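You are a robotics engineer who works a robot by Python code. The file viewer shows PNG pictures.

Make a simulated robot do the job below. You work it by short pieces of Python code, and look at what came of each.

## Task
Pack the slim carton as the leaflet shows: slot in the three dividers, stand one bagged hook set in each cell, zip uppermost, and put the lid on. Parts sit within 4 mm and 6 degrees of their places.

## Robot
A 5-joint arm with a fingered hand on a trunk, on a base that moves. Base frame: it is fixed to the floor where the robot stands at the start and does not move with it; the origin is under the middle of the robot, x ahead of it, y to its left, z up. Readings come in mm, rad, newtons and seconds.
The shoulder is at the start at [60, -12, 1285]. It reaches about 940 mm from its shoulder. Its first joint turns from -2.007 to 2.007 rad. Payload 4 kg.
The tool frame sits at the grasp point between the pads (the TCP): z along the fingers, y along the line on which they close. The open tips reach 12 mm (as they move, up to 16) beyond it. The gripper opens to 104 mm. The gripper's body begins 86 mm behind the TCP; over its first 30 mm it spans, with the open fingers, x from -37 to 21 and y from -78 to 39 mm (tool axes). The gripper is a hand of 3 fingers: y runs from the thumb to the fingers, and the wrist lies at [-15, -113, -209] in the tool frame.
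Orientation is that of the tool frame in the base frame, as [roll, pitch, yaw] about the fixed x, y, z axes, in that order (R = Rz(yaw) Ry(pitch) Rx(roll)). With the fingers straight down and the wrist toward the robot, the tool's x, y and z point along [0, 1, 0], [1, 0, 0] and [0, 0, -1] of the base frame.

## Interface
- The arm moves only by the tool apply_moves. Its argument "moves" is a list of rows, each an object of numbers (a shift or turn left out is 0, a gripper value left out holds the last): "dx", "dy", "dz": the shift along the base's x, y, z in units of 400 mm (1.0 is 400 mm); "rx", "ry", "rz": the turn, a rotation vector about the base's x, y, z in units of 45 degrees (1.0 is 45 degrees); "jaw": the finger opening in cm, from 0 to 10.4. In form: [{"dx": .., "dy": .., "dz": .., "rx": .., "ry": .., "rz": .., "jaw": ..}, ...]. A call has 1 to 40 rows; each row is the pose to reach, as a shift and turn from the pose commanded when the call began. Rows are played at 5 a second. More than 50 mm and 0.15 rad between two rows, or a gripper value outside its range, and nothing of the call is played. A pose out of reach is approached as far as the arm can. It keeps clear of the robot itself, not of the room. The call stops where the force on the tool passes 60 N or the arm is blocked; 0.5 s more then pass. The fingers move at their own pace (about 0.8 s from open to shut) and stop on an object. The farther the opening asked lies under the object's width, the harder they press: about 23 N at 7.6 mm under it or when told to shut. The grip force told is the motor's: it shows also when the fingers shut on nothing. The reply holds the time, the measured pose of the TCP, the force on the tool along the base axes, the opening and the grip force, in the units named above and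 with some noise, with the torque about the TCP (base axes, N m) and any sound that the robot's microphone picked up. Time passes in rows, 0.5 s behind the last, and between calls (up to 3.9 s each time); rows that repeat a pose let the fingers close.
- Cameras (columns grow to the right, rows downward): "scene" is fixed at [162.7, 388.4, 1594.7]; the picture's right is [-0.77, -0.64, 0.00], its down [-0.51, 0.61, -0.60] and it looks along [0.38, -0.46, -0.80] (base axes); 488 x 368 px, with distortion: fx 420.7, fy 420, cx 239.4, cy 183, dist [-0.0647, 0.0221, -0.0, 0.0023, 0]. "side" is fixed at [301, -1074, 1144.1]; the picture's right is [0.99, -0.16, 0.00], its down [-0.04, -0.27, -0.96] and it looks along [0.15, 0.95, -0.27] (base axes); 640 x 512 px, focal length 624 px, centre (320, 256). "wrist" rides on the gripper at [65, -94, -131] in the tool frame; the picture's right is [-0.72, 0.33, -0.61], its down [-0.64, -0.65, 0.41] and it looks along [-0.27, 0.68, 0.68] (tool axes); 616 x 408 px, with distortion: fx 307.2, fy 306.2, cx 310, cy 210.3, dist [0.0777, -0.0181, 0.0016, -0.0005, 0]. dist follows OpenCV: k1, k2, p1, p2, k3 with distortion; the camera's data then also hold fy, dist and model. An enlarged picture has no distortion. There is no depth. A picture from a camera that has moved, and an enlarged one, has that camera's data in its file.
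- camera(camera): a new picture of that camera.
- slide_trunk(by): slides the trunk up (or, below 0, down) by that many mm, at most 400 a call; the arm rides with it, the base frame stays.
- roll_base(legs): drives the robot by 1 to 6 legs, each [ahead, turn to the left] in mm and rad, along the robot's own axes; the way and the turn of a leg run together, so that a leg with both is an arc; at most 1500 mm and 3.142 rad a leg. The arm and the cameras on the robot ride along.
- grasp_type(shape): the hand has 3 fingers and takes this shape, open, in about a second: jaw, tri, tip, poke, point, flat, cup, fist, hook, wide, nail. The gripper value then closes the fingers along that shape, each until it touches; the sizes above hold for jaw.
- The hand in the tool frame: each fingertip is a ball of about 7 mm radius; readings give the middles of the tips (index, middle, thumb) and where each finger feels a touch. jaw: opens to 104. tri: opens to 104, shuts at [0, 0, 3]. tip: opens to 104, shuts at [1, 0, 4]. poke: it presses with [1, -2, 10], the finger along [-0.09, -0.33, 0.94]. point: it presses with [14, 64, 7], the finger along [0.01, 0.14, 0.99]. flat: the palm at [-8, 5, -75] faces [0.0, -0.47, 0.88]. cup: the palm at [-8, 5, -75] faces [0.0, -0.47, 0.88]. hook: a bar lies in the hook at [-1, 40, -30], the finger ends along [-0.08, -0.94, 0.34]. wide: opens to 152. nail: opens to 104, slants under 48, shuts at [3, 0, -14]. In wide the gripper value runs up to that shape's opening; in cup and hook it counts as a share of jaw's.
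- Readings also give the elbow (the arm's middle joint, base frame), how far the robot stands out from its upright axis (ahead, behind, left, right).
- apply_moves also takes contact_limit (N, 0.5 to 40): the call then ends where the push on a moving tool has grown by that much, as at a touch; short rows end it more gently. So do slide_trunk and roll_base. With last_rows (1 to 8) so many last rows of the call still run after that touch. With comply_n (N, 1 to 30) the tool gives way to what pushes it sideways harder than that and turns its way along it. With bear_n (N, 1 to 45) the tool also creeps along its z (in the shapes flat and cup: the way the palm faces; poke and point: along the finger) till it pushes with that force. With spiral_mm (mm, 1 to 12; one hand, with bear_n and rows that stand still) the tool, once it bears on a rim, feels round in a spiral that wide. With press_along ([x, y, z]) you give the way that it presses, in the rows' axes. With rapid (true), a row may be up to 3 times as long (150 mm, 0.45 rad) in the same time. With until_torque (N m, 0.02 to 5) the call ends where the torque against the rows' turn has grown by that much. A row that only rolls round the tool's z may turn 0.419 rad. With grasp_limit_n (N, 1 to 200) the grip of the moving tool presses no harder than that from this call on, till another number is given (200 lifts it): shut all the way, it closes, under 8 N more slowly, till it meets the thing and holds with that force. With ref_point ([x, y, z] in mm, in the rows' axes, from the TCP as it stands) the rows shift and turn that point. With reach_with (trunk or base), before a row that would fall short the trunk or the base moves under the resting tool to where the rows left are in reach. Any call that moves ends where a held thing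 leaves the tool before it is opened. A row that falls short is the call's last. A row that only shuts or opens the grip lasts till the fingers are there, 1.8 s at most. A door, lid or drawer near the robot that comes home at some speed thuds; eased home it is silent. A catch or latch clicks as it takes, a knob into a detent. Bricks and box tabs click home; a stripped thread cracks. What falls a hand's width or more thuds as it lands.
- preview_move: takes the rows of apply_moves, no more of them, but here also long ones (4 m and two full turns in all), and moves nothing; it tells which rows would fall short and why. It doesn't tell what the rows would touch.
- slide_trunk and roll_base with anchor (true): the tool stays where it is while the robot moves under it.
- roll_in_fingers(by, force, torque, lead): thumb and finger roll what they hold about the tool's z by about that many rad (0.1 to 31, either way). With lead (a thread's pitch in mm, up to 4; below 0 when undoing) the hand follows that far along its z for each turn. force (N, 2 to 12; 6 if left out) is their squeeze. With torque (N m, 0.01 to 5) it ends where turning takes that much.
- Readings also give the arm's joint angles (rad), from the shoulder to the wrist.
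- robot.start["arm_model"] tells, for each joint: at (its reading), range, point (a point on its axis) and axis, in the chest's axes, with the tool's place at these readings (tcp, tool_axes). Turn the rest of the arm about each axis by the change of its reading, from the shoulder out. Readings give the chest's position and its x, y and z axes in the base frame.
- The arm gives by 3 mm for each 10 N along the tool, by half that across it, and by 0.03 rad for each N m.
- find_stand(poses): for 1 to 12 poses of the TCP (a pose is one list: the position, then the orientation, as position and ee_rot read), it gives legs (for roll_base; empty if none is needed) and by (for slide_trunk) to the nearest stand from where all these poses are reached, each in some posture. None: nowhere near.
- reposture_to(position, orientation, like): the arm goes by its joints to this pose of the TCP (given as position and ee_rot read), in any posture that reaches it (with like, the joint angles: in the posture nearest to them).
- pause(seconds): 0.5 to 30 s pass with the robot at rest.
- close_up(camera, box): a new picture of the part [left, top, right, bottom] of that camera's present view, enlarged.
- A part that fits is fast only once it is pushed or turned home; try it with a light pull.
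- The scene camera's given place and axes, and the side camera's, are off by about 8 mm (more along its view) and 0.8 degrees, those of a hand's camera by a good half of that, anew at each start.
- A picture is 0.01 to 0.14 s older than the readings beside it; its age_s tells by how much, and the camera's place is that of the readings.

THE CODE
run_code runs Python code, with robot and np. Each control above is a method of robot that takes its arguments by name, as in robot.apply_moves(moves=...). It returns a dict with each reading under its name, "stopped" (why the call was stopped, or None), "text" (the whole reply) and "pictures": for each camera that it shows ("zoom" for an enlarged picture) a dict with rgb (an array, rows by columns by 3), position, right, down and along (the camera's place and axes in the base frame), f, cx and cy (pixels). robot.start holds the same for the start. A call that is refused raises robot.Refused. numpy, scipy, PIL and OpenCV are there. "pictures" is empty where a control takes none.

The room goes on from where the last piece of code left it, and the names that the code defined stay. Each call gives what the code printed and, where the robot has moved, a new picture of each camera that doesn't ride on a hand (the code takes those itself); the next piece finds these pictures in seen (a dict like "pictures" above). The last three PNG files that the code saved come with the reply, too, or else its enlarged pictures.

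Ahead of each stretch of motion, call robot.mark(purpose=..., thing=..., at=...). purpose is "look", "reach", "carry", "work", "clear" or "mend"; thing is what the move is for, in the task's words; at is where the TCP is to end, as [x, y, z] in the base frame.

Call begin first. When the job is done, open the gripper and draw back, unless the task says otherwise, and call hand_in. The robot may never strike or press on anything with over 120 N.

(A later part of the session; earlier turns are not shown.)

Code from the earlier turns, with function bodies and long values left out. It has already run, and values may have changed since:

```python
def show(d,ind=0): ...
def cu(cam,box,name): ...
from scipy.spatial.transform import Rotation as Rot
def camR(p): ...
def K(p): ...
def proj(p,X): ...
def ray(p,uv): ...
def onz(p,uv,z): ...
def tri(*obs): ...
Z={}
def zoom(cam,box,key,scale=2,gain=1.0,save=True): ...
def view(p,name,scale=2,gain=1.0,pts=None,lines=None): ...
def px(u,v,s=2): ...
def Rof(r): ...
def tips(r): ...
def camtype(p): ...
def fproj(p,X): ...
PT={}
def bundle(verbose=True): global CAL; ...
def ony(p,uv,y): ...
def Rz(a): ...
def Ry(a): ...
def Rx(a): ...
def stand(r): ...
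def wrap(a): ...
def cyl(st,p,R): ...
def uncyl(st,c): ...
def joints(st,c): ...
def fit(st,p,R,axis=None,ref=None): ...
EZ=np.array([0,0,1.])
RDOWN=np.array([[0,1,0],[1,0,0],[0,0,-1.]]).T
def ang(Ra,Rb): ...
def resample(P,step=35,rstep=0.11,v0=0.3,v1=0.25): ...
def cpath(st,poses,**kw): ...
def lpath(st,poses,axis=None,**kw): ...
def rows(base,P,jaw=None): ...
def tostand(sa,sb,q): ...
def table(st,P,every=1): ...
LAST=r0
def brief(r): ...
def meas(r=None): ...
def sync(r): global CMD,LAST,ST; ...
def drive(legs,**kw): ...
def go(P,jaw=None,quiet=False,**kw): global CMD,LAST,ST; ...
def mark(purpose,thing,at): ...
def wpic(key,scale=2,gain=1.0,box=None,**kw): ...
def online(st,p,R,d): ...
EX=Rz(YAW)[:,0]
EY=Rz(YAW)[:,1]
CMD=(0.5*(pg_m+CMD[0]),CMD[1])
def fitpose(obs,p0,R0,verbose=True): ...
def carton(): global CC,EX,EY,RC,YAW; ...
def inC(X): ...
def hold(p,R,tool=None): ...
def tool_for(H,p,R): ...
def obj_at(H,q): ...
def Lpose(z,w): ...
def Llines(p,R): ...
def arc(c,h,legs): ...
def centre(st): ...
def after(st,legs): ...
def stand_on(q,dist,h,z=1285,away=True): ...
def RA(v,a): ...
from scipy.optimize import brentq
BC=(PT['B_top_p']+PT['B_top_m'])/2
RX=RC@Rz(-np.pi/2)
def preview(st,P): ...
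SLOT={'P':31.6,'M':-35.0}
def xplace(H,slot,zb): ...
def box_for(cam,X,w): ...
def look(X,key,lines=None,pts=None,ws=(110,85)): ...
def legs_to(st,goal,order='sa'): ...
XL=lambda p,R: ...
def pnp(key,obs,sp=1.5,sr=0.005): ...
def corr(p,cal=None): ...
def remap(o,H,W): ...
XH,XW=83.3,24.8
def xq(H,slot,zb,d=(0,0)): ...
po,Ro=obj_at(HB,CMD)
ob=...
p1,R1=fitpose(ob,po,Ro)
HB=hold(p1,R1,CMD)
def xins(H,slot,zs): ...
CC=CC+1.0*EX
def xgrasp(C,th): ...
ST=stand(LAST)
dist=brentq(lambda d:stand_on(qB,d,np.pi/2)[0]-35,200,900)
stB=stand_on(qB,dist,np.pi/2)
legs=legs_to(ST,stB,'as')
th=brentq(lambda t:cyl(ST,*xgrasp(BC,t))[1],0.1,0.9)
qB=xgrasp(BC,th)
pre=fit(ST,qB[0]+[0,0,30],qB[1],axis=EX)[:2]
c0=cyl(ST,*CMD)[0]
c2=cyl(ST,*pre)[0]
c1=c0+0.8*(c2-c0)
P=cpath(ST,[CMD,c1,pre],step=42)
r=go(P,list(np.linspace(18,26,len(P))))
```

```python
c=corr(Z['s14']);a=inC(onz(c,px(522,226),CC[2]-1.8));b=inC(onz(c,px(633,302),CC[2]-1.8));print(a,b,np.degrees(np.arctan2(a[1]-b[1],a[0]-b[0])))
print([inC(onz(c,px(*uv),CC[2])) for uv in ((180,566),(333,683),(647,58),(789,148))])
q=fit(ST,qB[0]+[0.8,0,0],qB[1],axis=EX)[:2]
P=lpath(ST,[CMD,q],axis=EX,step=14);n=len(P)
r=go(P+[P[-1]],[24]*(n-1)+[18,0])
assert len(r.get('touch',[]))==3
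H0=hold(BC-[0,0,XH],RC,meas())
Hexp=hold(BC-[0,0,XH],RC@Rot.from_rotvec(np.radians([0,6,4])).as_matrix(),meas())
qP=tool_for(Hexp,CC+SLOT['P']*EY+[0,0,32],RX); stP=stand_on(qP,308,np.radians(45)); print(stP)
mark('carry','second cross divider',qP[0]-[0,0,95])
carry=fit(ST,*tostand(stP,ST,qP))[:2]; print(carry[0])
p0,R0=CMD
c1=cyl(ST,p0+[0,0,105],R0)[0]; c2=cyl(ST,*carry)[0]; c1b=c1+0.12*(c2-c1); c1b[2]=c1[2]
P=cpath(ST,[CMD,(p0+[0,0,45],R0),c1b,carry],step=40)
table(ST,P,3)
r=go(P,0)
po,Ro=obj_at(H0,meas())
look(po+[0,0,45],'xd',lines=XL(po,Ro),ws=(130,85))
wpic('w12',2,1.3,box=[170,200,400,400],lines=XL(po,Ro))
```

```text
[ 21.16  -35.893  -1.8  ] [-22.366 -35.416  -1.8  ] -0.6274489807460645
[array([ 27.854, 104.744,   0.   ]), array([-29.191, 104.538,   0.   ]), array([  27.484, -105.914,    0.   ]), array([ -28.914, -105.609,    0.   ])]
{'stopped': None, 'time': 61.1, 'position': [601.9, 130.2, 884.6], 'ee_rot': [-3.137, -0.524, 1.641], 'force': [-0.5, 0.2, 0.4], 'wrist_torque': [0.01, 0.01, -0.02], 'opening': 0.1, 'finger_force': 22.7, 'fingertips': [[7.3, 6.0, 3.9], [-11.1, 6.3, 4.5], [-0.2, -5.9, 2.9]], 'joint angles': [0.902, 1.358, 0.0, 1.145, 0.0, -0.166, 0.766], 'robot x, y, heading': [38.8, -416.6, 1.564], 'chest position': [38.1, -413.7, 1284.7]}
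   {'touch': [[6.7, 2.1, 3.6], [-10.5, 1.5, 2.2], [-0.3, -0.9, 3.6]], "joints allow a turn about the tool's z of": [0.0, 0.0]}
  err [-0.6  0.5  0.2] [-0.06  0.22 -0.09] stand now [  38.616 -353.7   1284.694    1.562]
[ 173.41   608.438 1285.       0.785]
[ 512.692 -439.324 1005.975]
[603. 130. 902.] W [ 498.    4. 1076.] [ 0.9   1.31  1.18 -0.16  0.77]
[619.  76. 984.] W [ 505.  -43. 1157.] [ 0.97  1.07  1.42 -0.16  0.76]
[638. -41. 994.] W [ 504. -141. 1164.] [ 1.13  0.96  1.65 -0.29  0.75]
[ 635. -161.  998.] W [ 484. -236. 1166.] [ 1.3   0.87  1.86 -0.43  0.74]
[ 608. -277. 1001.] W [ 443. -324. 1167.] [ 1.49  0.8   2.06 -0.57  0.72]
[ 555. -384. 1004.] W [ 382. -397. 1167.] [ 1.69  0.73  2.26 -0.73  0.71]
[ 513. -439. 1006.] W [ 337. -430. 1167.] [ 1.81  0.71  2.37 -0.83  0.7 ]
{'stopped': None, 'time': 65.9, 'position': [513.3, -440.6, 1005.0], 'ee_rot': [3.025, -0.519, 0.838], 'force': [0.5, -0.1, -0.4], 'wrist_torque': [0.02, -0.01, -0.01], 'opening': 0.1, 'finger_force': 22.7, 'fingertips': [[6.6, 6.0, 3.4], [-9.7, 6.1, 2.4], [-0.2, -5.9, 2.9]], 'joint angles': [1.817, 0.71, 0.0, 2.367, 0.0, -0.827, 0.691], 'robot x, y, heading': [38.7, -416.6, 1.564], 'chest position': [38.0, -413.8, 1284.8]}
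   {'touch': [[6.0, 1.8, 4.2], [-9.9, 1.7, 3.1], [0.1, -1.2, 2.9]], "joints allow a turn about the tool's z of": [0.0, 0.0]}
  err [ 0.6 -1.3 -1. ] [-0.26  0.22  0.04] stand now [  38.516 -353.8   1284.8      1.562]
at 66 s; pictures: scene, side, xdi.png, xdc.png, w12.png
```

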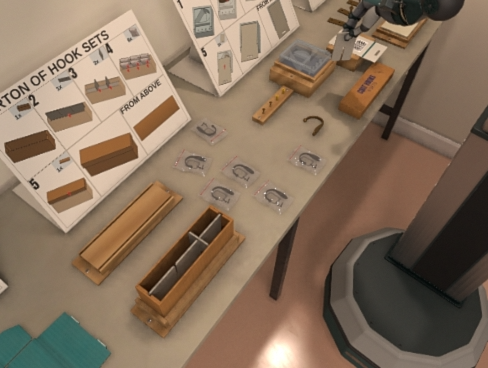

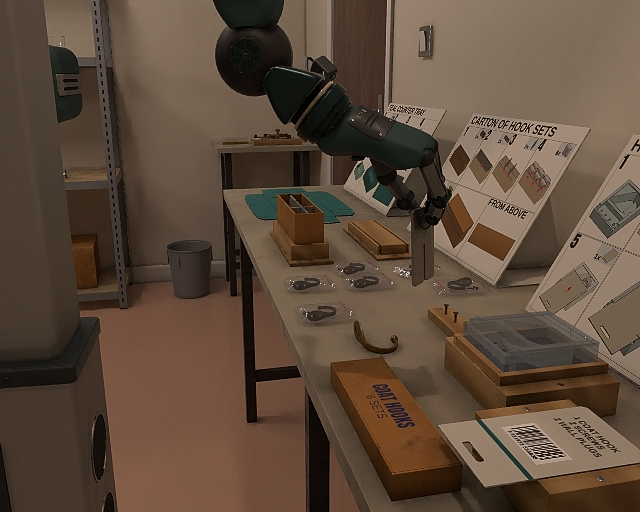

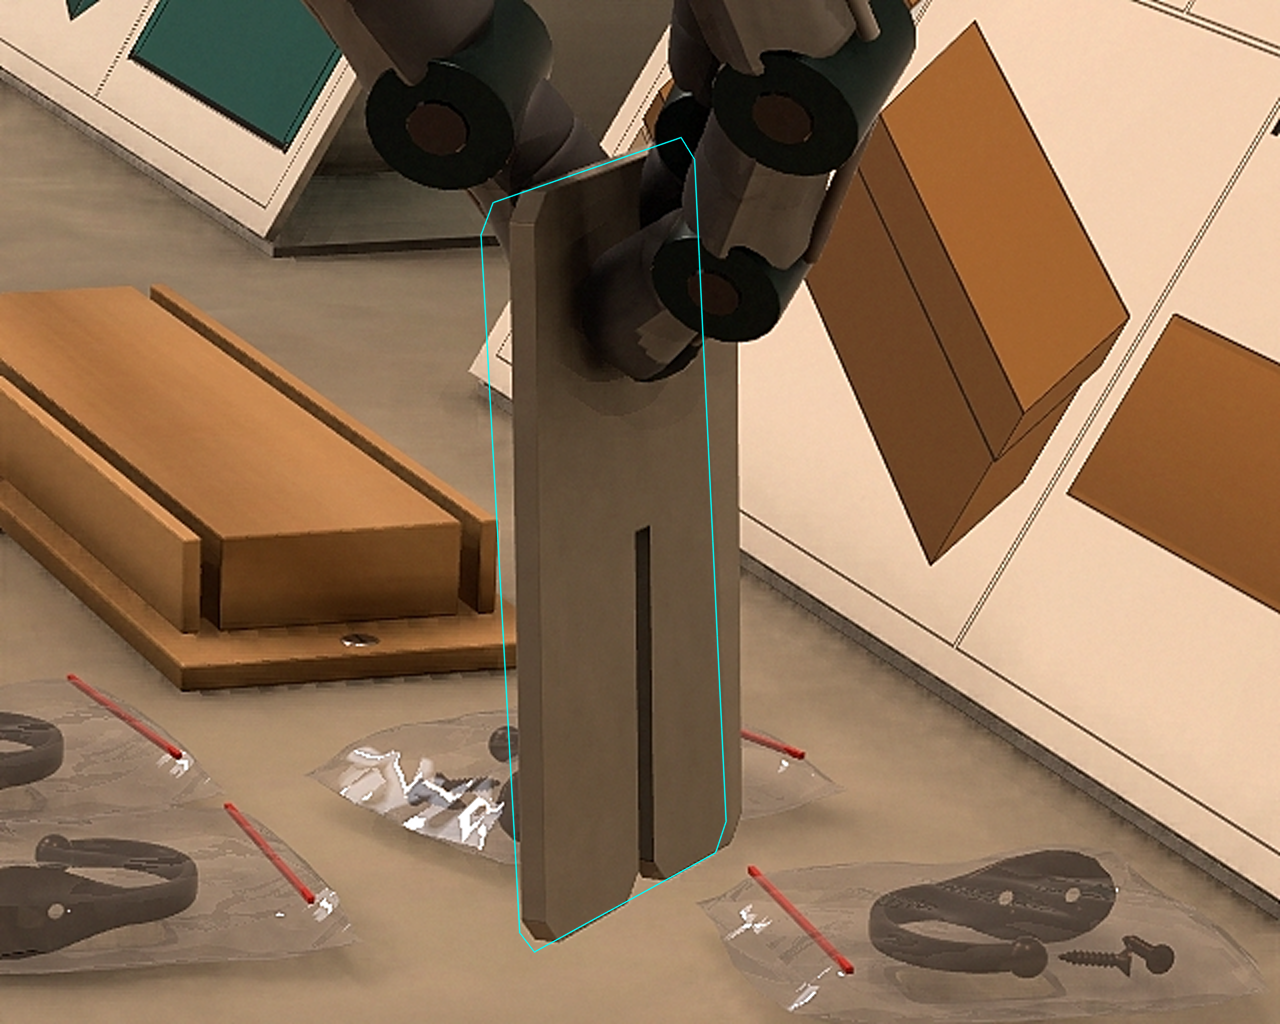

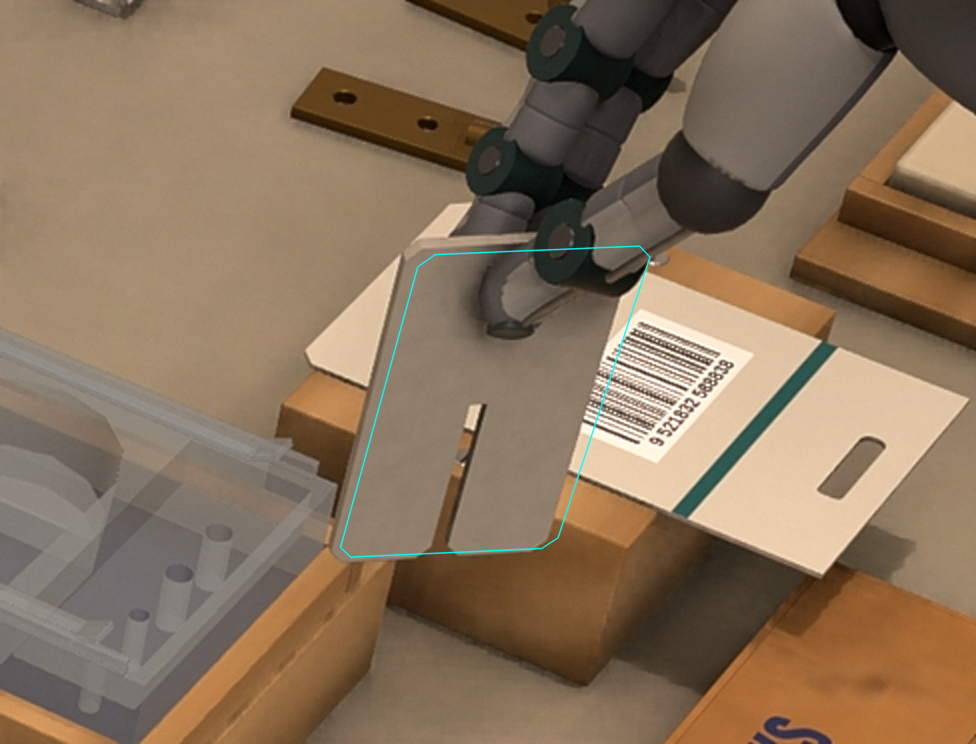

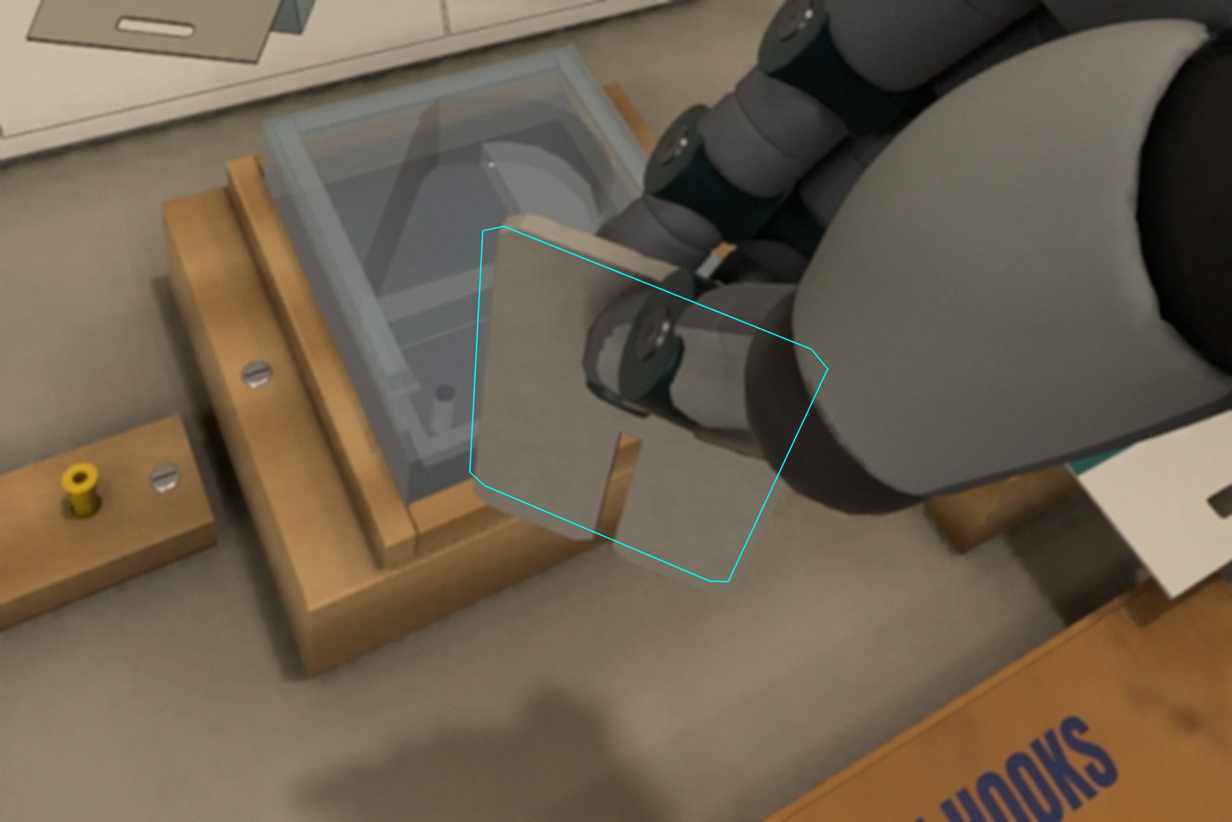

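```python
CC=CC-0.6*EX-0.4*EY
ob=[((0,-24.8,XH-3),'xdi',523,224),((0,-24.8,3),'xdi',533,919),((0,-21.8,0),'xdi',545,940),((1.5,0,XH/2),'xdi',643,528),((1.5,21.8,0),'xdi',729,844),((1.5,24.8,3),'xdi',741,813),
((0,21.8,XH),'xdc',419,244),((0,24.8,XH-3),'xdc',403,258),((-1.5,24.8,3),'xdc',335,551),((-1.5,21.8,0),'xdc',347,562),((-1.5,-21.8,0),'xdc',535,550),((-1.5,0,XH/2),'xdc',477,405)]
p1,R1=fitpose(ob,po,Ro); print(Ro.T@(p1-po),np.degrees(Rot.from_matrix(Ro.T@R1).as_rotvec()))
HB=hold(p1,R1,meas())
qP=tool_for(HB,CC+SLOT['P']*EY+[0,0,28],RX); ST=stand(LAST)
stP=stand_on(qP,308,np.radians(45)); legs=legs_to(ST,stP)
print(stP,centre(stP),joints(stP,cyl(stP,*qP)[0]),np.linalg.norm(centre(stP)-[348,842]),legs)
assert np.linalg.norm(centre(stP)-[348,842])>345 and abs(joints(stP,cyl(stP,*qP)[0])[0])<1.9
r=drive(legs)
print(np.degrees(fit(ST,*qP)[2]))
po,Ro=obj_at(HB,meas());print(inC(po))
look(po+[0,0,25],'xe',lines=XL(po,Ro),ws=(110,0))
wpic('w13',2,1.4,box=[130,170,430,408])
```

```text
resid [0.2 0.1 0.1 0.3 0.1 0.1 0.1 0.2 0.4 0.6 0.3 0.7]
[-0.143  1.924  0.736] [-0.596  2.268  1.346]
[ 142.865  572.326 1285.       0.785] [100.438 529.9  ] [ 1.731  0.698  2.376 -0.775  0.751] 398.3635177032699 [[np.float64(811.446620350251), 0], [np.float64(147.10726049075564), np.float64(-0.7767983754067069)]]
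{'stopped': None, 'time': 72.3, 'position': [423.8, 195.9, 1004.5], 'ee_rot': [3.026, -0.52, 0.087], 'force': [0.3, -0.5, 1.1], 'wrist_torque': [0.01, 0.02, 0.0], 'opening': 0.1, 'finger_force': 22.2, 'fingertips': [[6.6, 6.0, 3.4], [-9.7, 6.1, 2.4], [-0.2, -5.9, 2.9]], 'joint angles': [1.817, 0.712, 0.0, 2.365, 0.0, -0.826, 0.691], 'robot x, y, heading': [93.7, 542.5, 0.811], 'chest position': [94.4, 541.4, 1285.2]}
   {'touch': [[6.3, 2.2, 4.4], [-9.9, 2.3, 2.5], [-0.5, -0.6, 3.1]]}
stand [ 135.704  584.918 1285.236    0.811] [286.0, 286.0, 326.0, 499.0]
-0.1346906973030282
[-26.848  15.302  31.012]
at 72 s; pictures: scene, side, xei.png, w13.png
```

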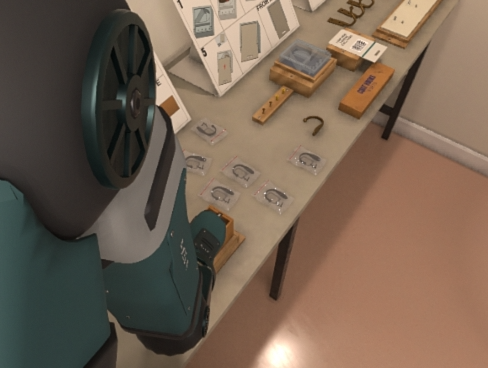

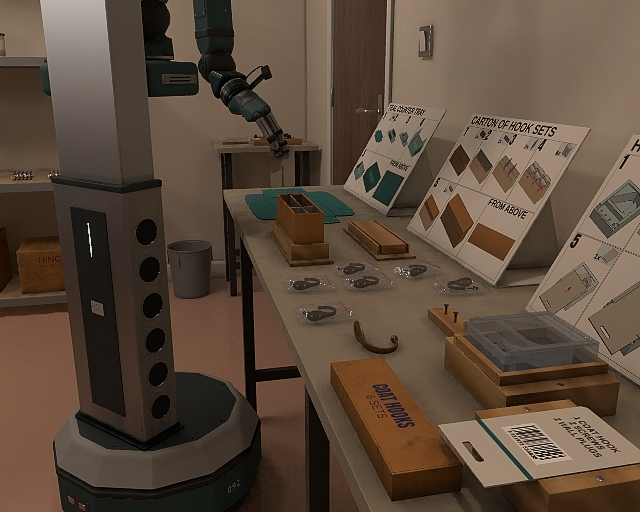

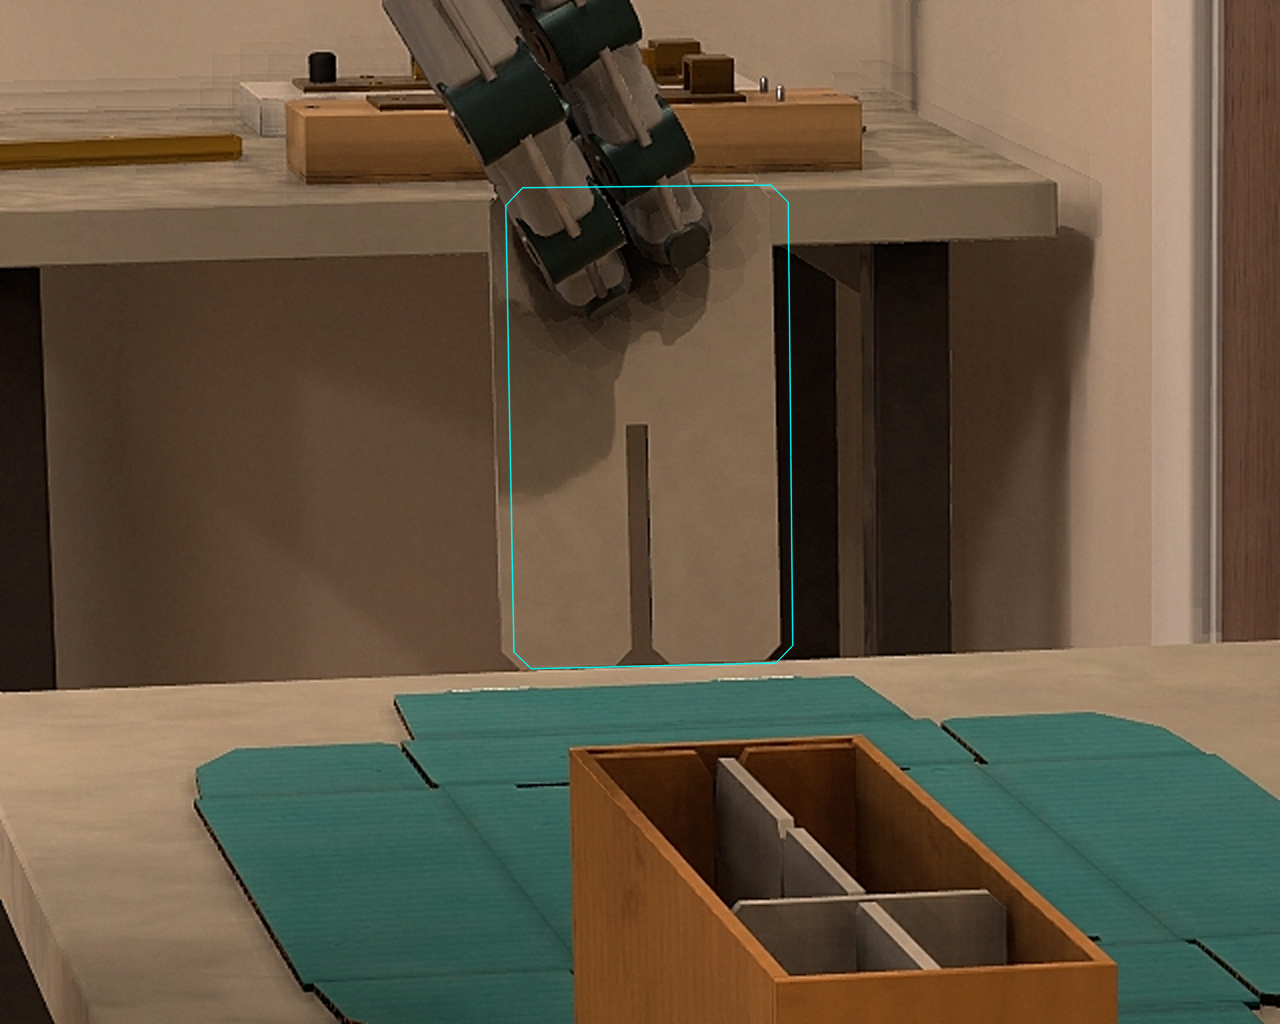

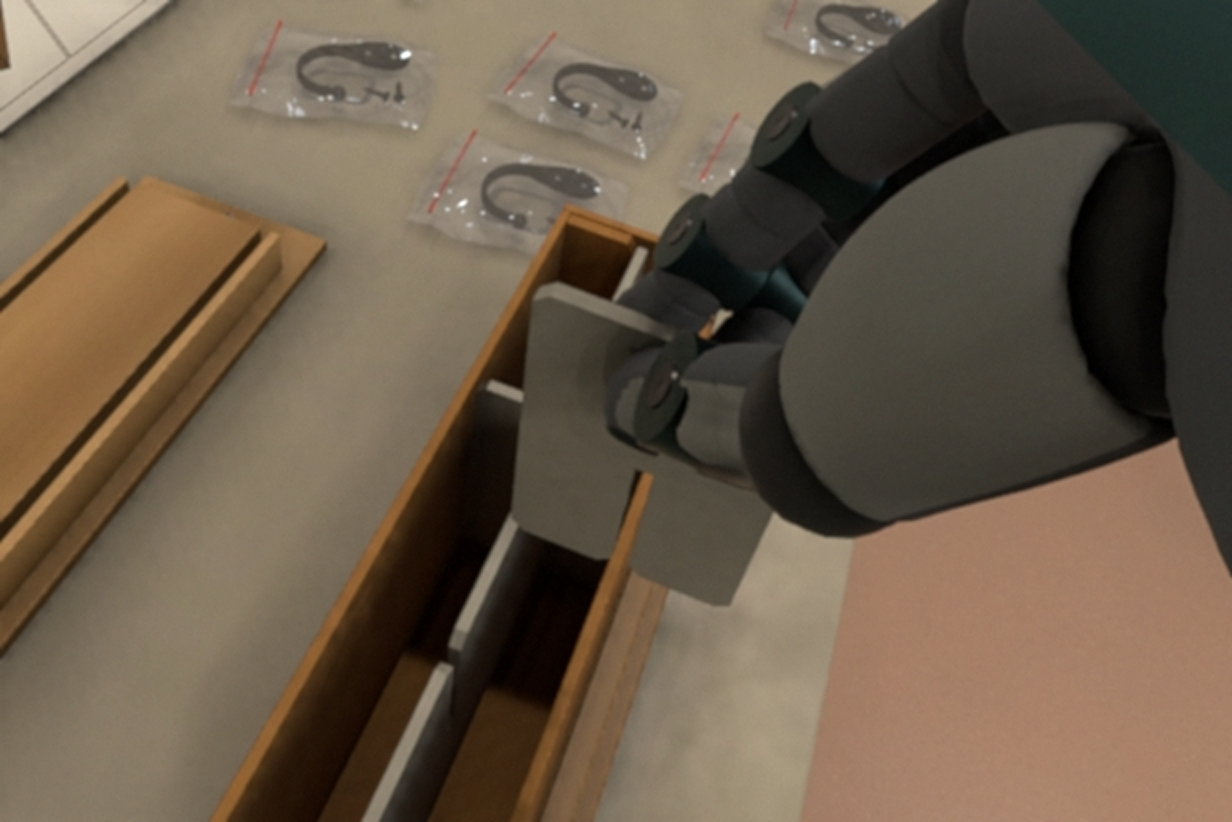

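```python
pnp('w13',[('b1_zp',431,211),('b1_zm',474,131),('b5_zp',250,94),('b5_zm',281,22),('b3_zp',507,91),('b3_zm',555,33),('r_base_mm',326,242),('b2_zp',702,181),('b2_zm',738,115),('b4_zp',785,29),(CC+27.8*EX-105.2*EY,567,207)])
ob=[((1.5,21.8,XH),'xei',755,184),((1.5,24.8,3),'xei',780,645),((1.5,21.8,0),'xei',765,662),((1.5,-24.8,3),'xei',505,652),((1.5,-21.8,0),'xei',522,669),((1.5,0,XH/2),'xei',637,425),((1.5,-24.8,XH-3),'xei',494,203),
((-1.5,24.8,3),'w13p',511,516),((-1.5,21.8,0),'w13p',521,530),((-1.5,-21.8,0),'w13p',714,604),((-1.5,-24.8,3),'w13p',730,604),((-1.5,0,XH/2),'w13p',645,472),((0,21.8,XH),'w13p',556,286)]
p1,R1=fitpose(ob,po,Ro);print(inC(p1),np.degrees(Rot.from_matrix(R1@RX.T).as_rotvec()),np.degrees(Rot.from_matrix(Ro@RX.T).as_rotvec()))
m1=inC(tri((Z['w13p'],px(441,667)),(corr(Z['xei']),px(786,818)))[0]);m2=inC(tri((Z['w13p'],px(461,631)),(corr(Z['xei']),px(798,829)))[0]);print(m1,m2)
SLOT['P']=(m1[1]+m2[1])/2
HB=hold(p1,R1,CMD)
q=xins(HB,'P',[4])[0]
r=go(lpath(ST,[CMD,(q[0]+[0,0,14]-6*EX-4*EY,q[1]),q],step=16,rstep=.06),0)
po,Ro=obj_at(HB,CMD)
look(po+[0,0,25],'xf',lines=XL(po,Ro),ws=(100,0))
wpic('w14',2,1.5,box=[130,170,430,408])
```

```text
pnp [ 1.2 -0.9 -0.7] [ 0.02  0.01 -0.08] [0.7 0.6 0.1 0.2 0.4 0.5 0.5 0.5 0.3 0.4 0.2]
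resid [0.5 0.5 0.3 0.3 0.3 0.4 0.6 0.4 0.4 0.2 0.2 0.4 0.2]
[-28.878  15.269  31.369] [-2.865  0.05  -0.939] [-3.736  0.543 -1.161]
[ 0.686 35.951 -1.504] [ 0.66  27.035 -1.925]
yaw left 1.2051515456996422
{'stopped': None, 'time': 74.5, 'position': [452.8, 212.4, 978.0], 'ee_rot': [3.086, -0.525, 0.095], 'force': [-0.2, 0.9, -0.3], 'wrist_torque': [0.01, 0.03, -0.01], 'opening': 0.1, 'finger_force': 22.8, 'fingertips': [[6.6, 6.0, 3.4], [-9.7, 6.1, 2.4], [-0.6, -4.9, 3.4]], 'joint angles': [1.752, 0.789, 0.0, 2.304, 0.0, -0.801, 0.733], 'robot x, y, heading': [93.6, 542.4, 0.811], 'chest position': [94.9, 541.8, 1285.2]}
   {'touch': [[5.4, 2.1, 3.7], [-10.1, 1.5, 3.1], [0.2, -1.2, 2.9]], "joints allow a turn about the tool's z of": [0.0, 0.0]}
  err [1.6 2.  0.6] [0.13 0.01 0.03] stand now [ 136.204  585.324 1285.2      0.812]
at 75 s; pictures: scene, side, xfi.png, w14.png
```

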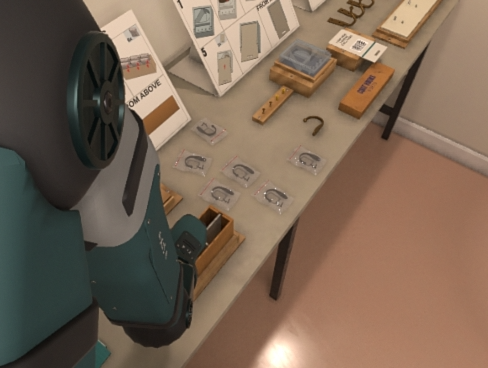

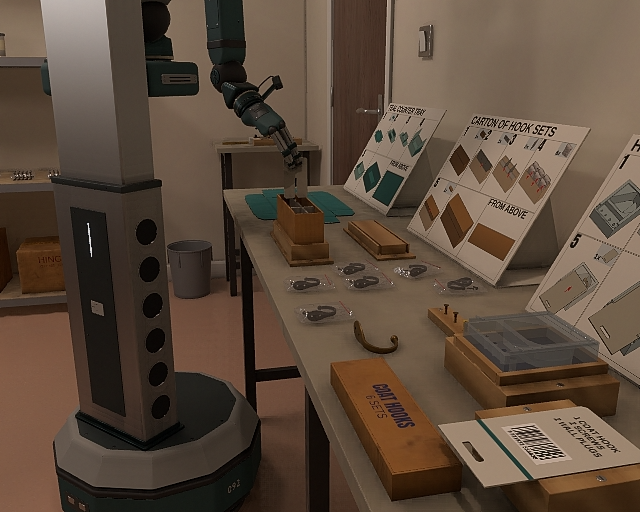

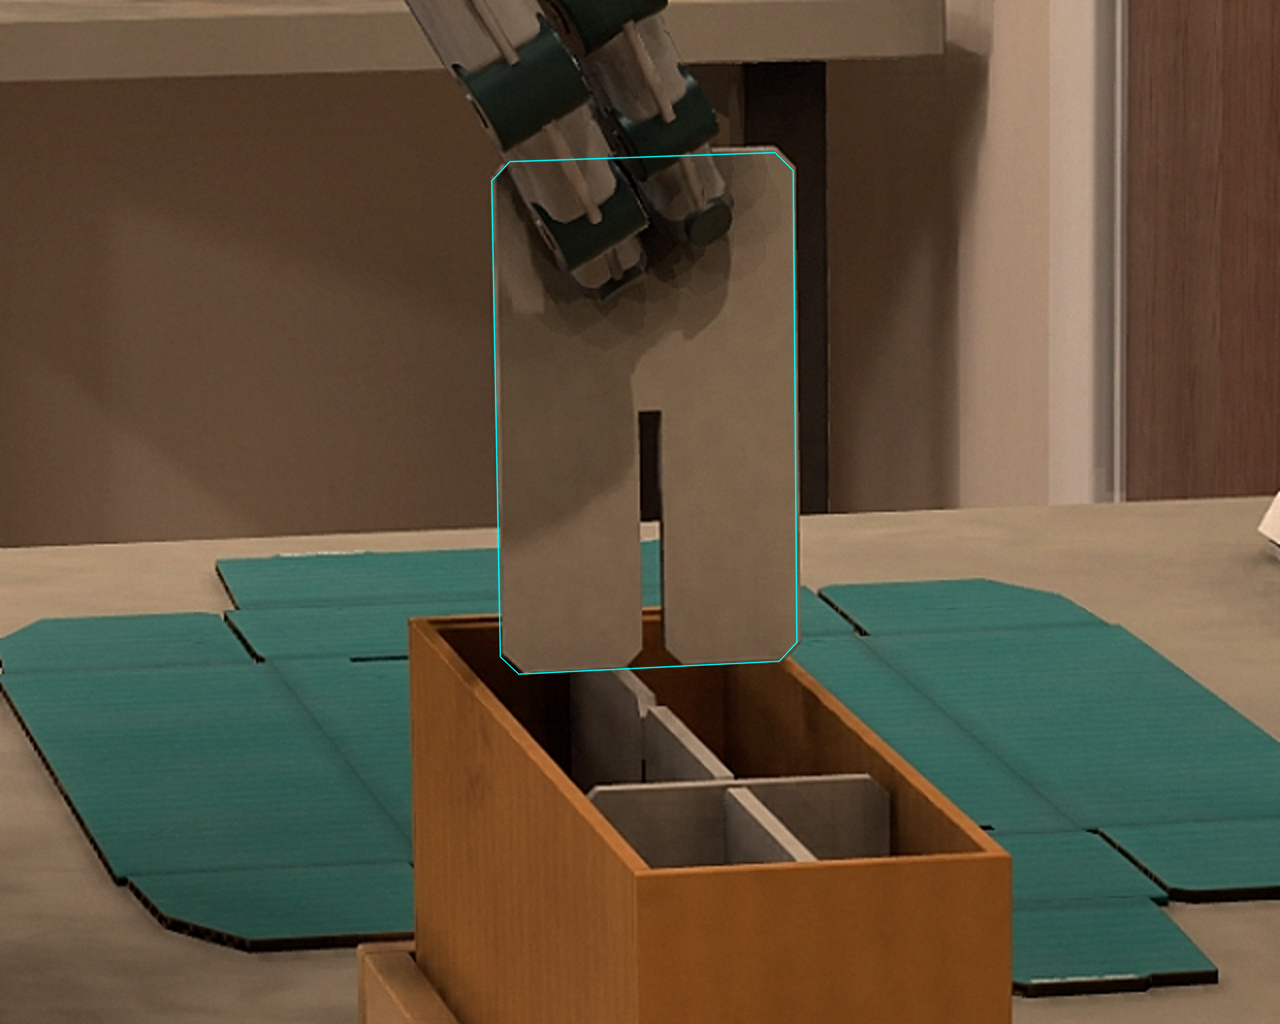

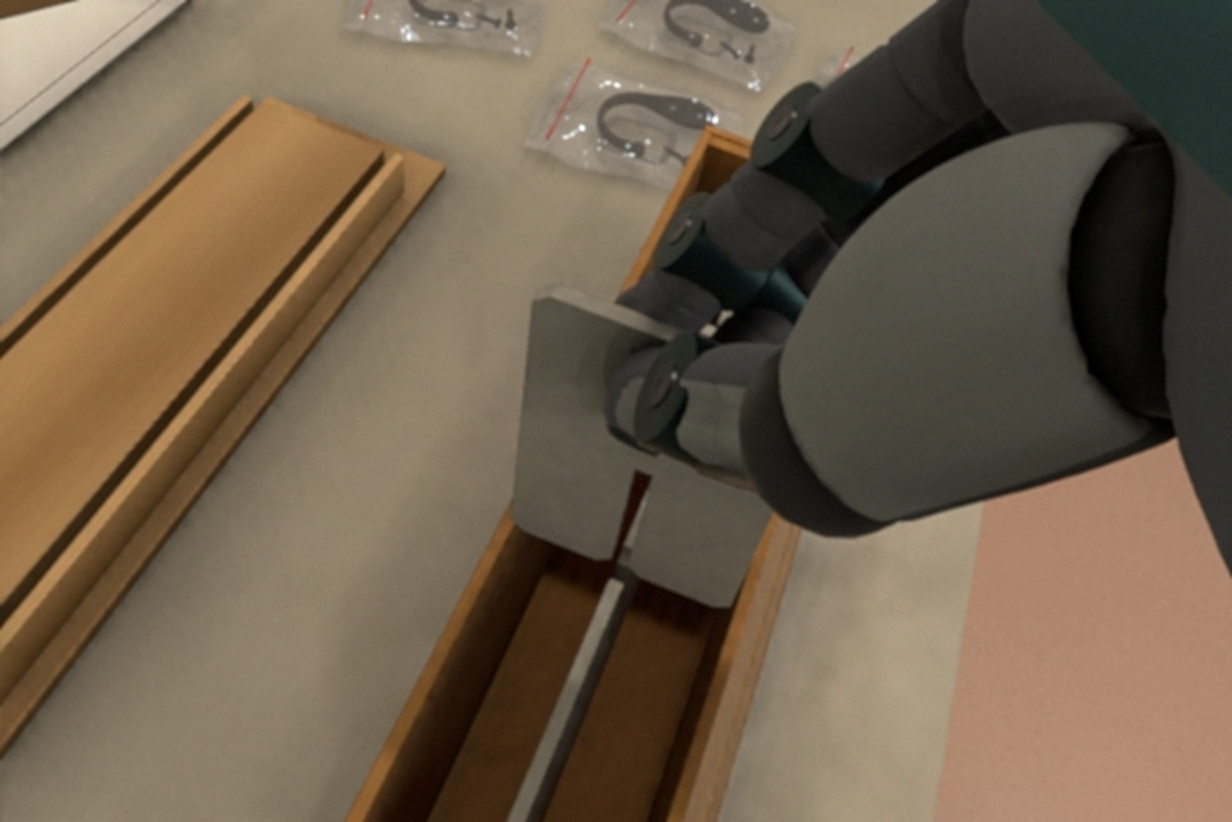

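```python
pnp('w14',[('b1_zp',548,137),('b1_zm',590,59),('b3_zp',618,19),('r_base_mm',445,165),('b2_zm',852,48),(CC+27.8*EX-105.2*EY,709,126),(CC+RC@m1,615,582),(CC+RC@m2,629,546)])
ob=[((1.5,21.8,XH),'xfi',778,149),((1.5,24.8,3),'xfi',801,640),((1.5,21.8,0),'xfi',782,660),((1.5,-24.8,3),'xfi',503,655),((1.5,-21.8,0),'xfi',523,672),((1.5,0,XH/2),'xfi',650,411),
((-1.5,24.8,3),'w14p',512,516),((-1.5,21.8,0),'w14p',521,530),((-1.5,-21.8,0),'w14p',713,607),((-1.5,-24.8,3),'w14p',730,607),((-1.5,0,XH/2),'w14p',644,472),((0,21.8,XH),'w14p',556,287)]
p1,R1=fitpose(ob,po,Ro);print(inC(p1),SLOT,np.degrees(Rot.from_matrix(R1@RX.T).as_rotvec()))
assert abs(inC(p1)[1]-SLOT['P'])<3.5
HB=hold(p1-0.6*EX,R1,CMD)
r=go(xins(HB,'P',[1,-3,-8,-13,-18,-23,-28,-33,-38,-43,-48,-53,-57,-61]),0,contact_limit=6)
if not r['stopped']:
    p0,R0=CMD
    mark('clear','second cross divider',p0+[0,0,45])
    P=[(p0,R0)]+lpath(ST,[CMD,(p0+[0,0,45],R0)],step=18)
    r=go(P,[10,12]+[16]*(len(P)-2))
zoom('side',[260,160,340,235],'d15',2,1.8)
wpic('w15',2,1.5,box=[130,170,430,408])
```

```text
pnp [ 1.1 -0.1 -0.6] [-0.01  0.07 -0.04] [0.3 0.5 0.5 0.4 0.3 0.4 0.1 0.2]
resid [0.2 0.  0.3 0.2 0.1 0.2 0.4 0.4 0.3 0.1 0.  0.1]
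[ 0.914 33.862  4.12 ] {'P': np.float64(31.493165388197333), 'M': -34.6} [-0.135 -0.188  0.401]
yaw left 0.3040389071818479
{'stopped': None, 'time': 77.7, 'position': [453.3, 209.1, 913.1], 'ee_rot': [3.086, -0.524, 0.093], 'force': [-1.1, -0.3, 0.0], 'wrist_torque': [-0.01, 0.04, 0.03], 'opening': 0.1, 'finger_force': 22.8, 'fingertips': [[6.3, 6.1, 4.2], [-9.7, 6.1, 2.4], [0.2, -6.5, 3.2]], 'joint angles': [1.754, 1.002, 0.0, 2.192, 0.0, -0.902, 0.731], 'robot x, y, heading': [93.6, 542.4, 0.811], 'chest position': [94.9, 541.7, 1285.1]}
   {'touch': [[7.1, 2.3, 3.4], [-9.7, 1.1, 3.8], [1.2, -1.4, 2.3]], "joints allow a turn about the tool's z of": [0.0, 0.0]}
  err [2.  1.3 0.8] [-0.01 -0.12  0.01] stand now [ 136.204  585.224 1285.106    0.812]
{'stopped': None, 'time': 80.0, 'position': [452.2, 208.6, 956.9], 'ee_rot': [3.083, -0.524, 0.093], 'force': [-0.1, 0.6, 0.2], 'wrist_torque': [0.0, -0.04, 0.0], 'opening': 15.6, 'finger_force': 0.2, 'fingertips': [[5.8, 15.1, 4.3], [-10.6, 15.6, 3.3], [0.3, -16.5, 2.9]], 'joint angles': [1.758, 0.857, 0.0, 2.267, 0.0, -0.833, 0.73], 'robot x, y, heading': [93.6, 542.4, 0.811], 'chest position': [94.8, 541.8, 1285.1]}
   {"joints allow a turn about the tool's z of": [0.0, 0.0]}
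  err [ 0.9  0.8 -0.4] [-0.16 -0.14 -0.07] stand now [ 136.104  585.324 1285.1      0.812]
at 80 s; pictures: scene, side, d15.png, w15.png
```

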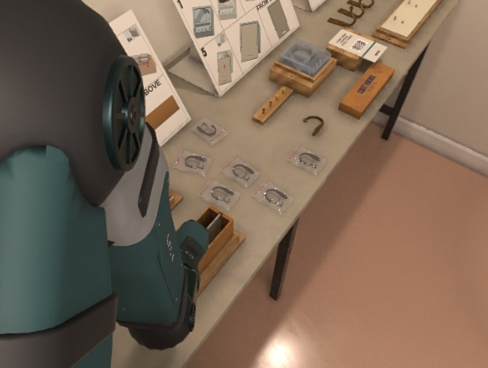

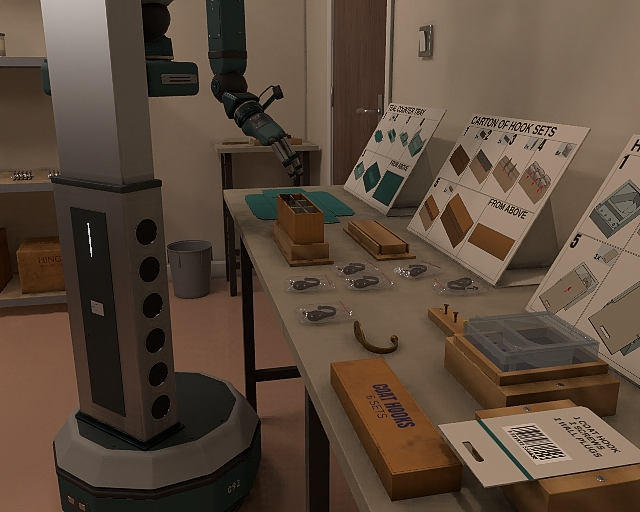

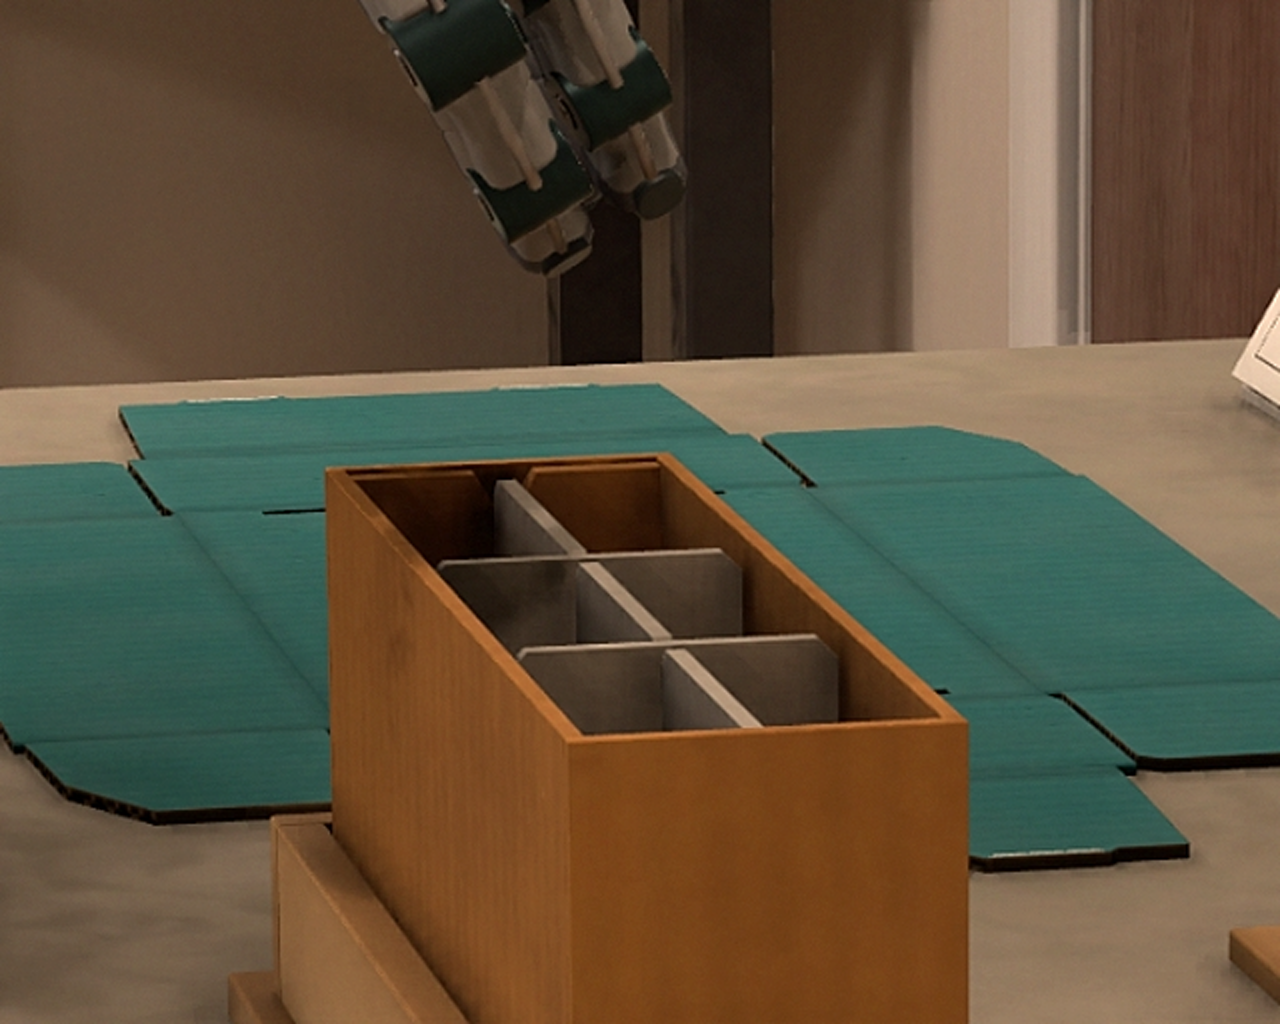

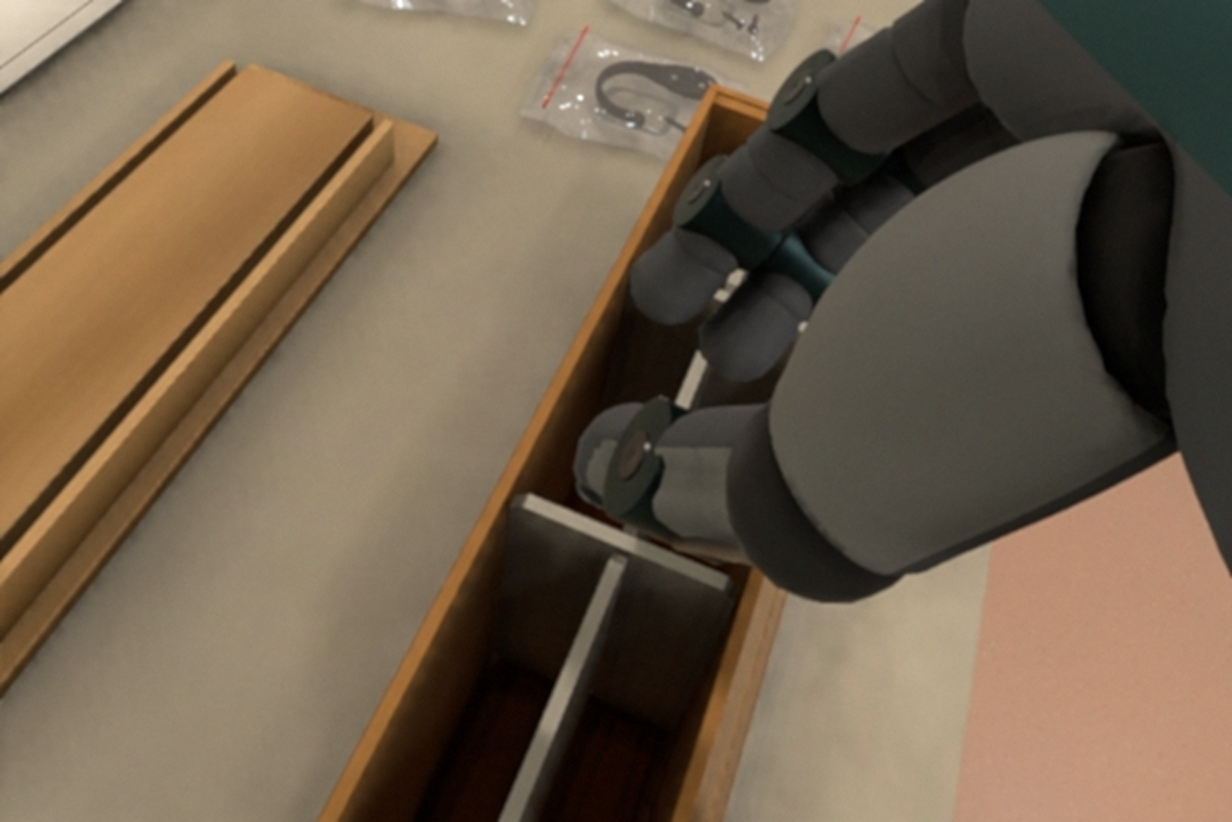

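```python
zoom('side',[30,150,300,512],'d16',2,2.0)
zoom('side',[290,298,355,330],'d17',2,1.8)
zoom('scene',[250,178,300,216],'s17',2,1.3)
```

```text
at 80 s; pictures: d16.png, d17.png, s17.png
```

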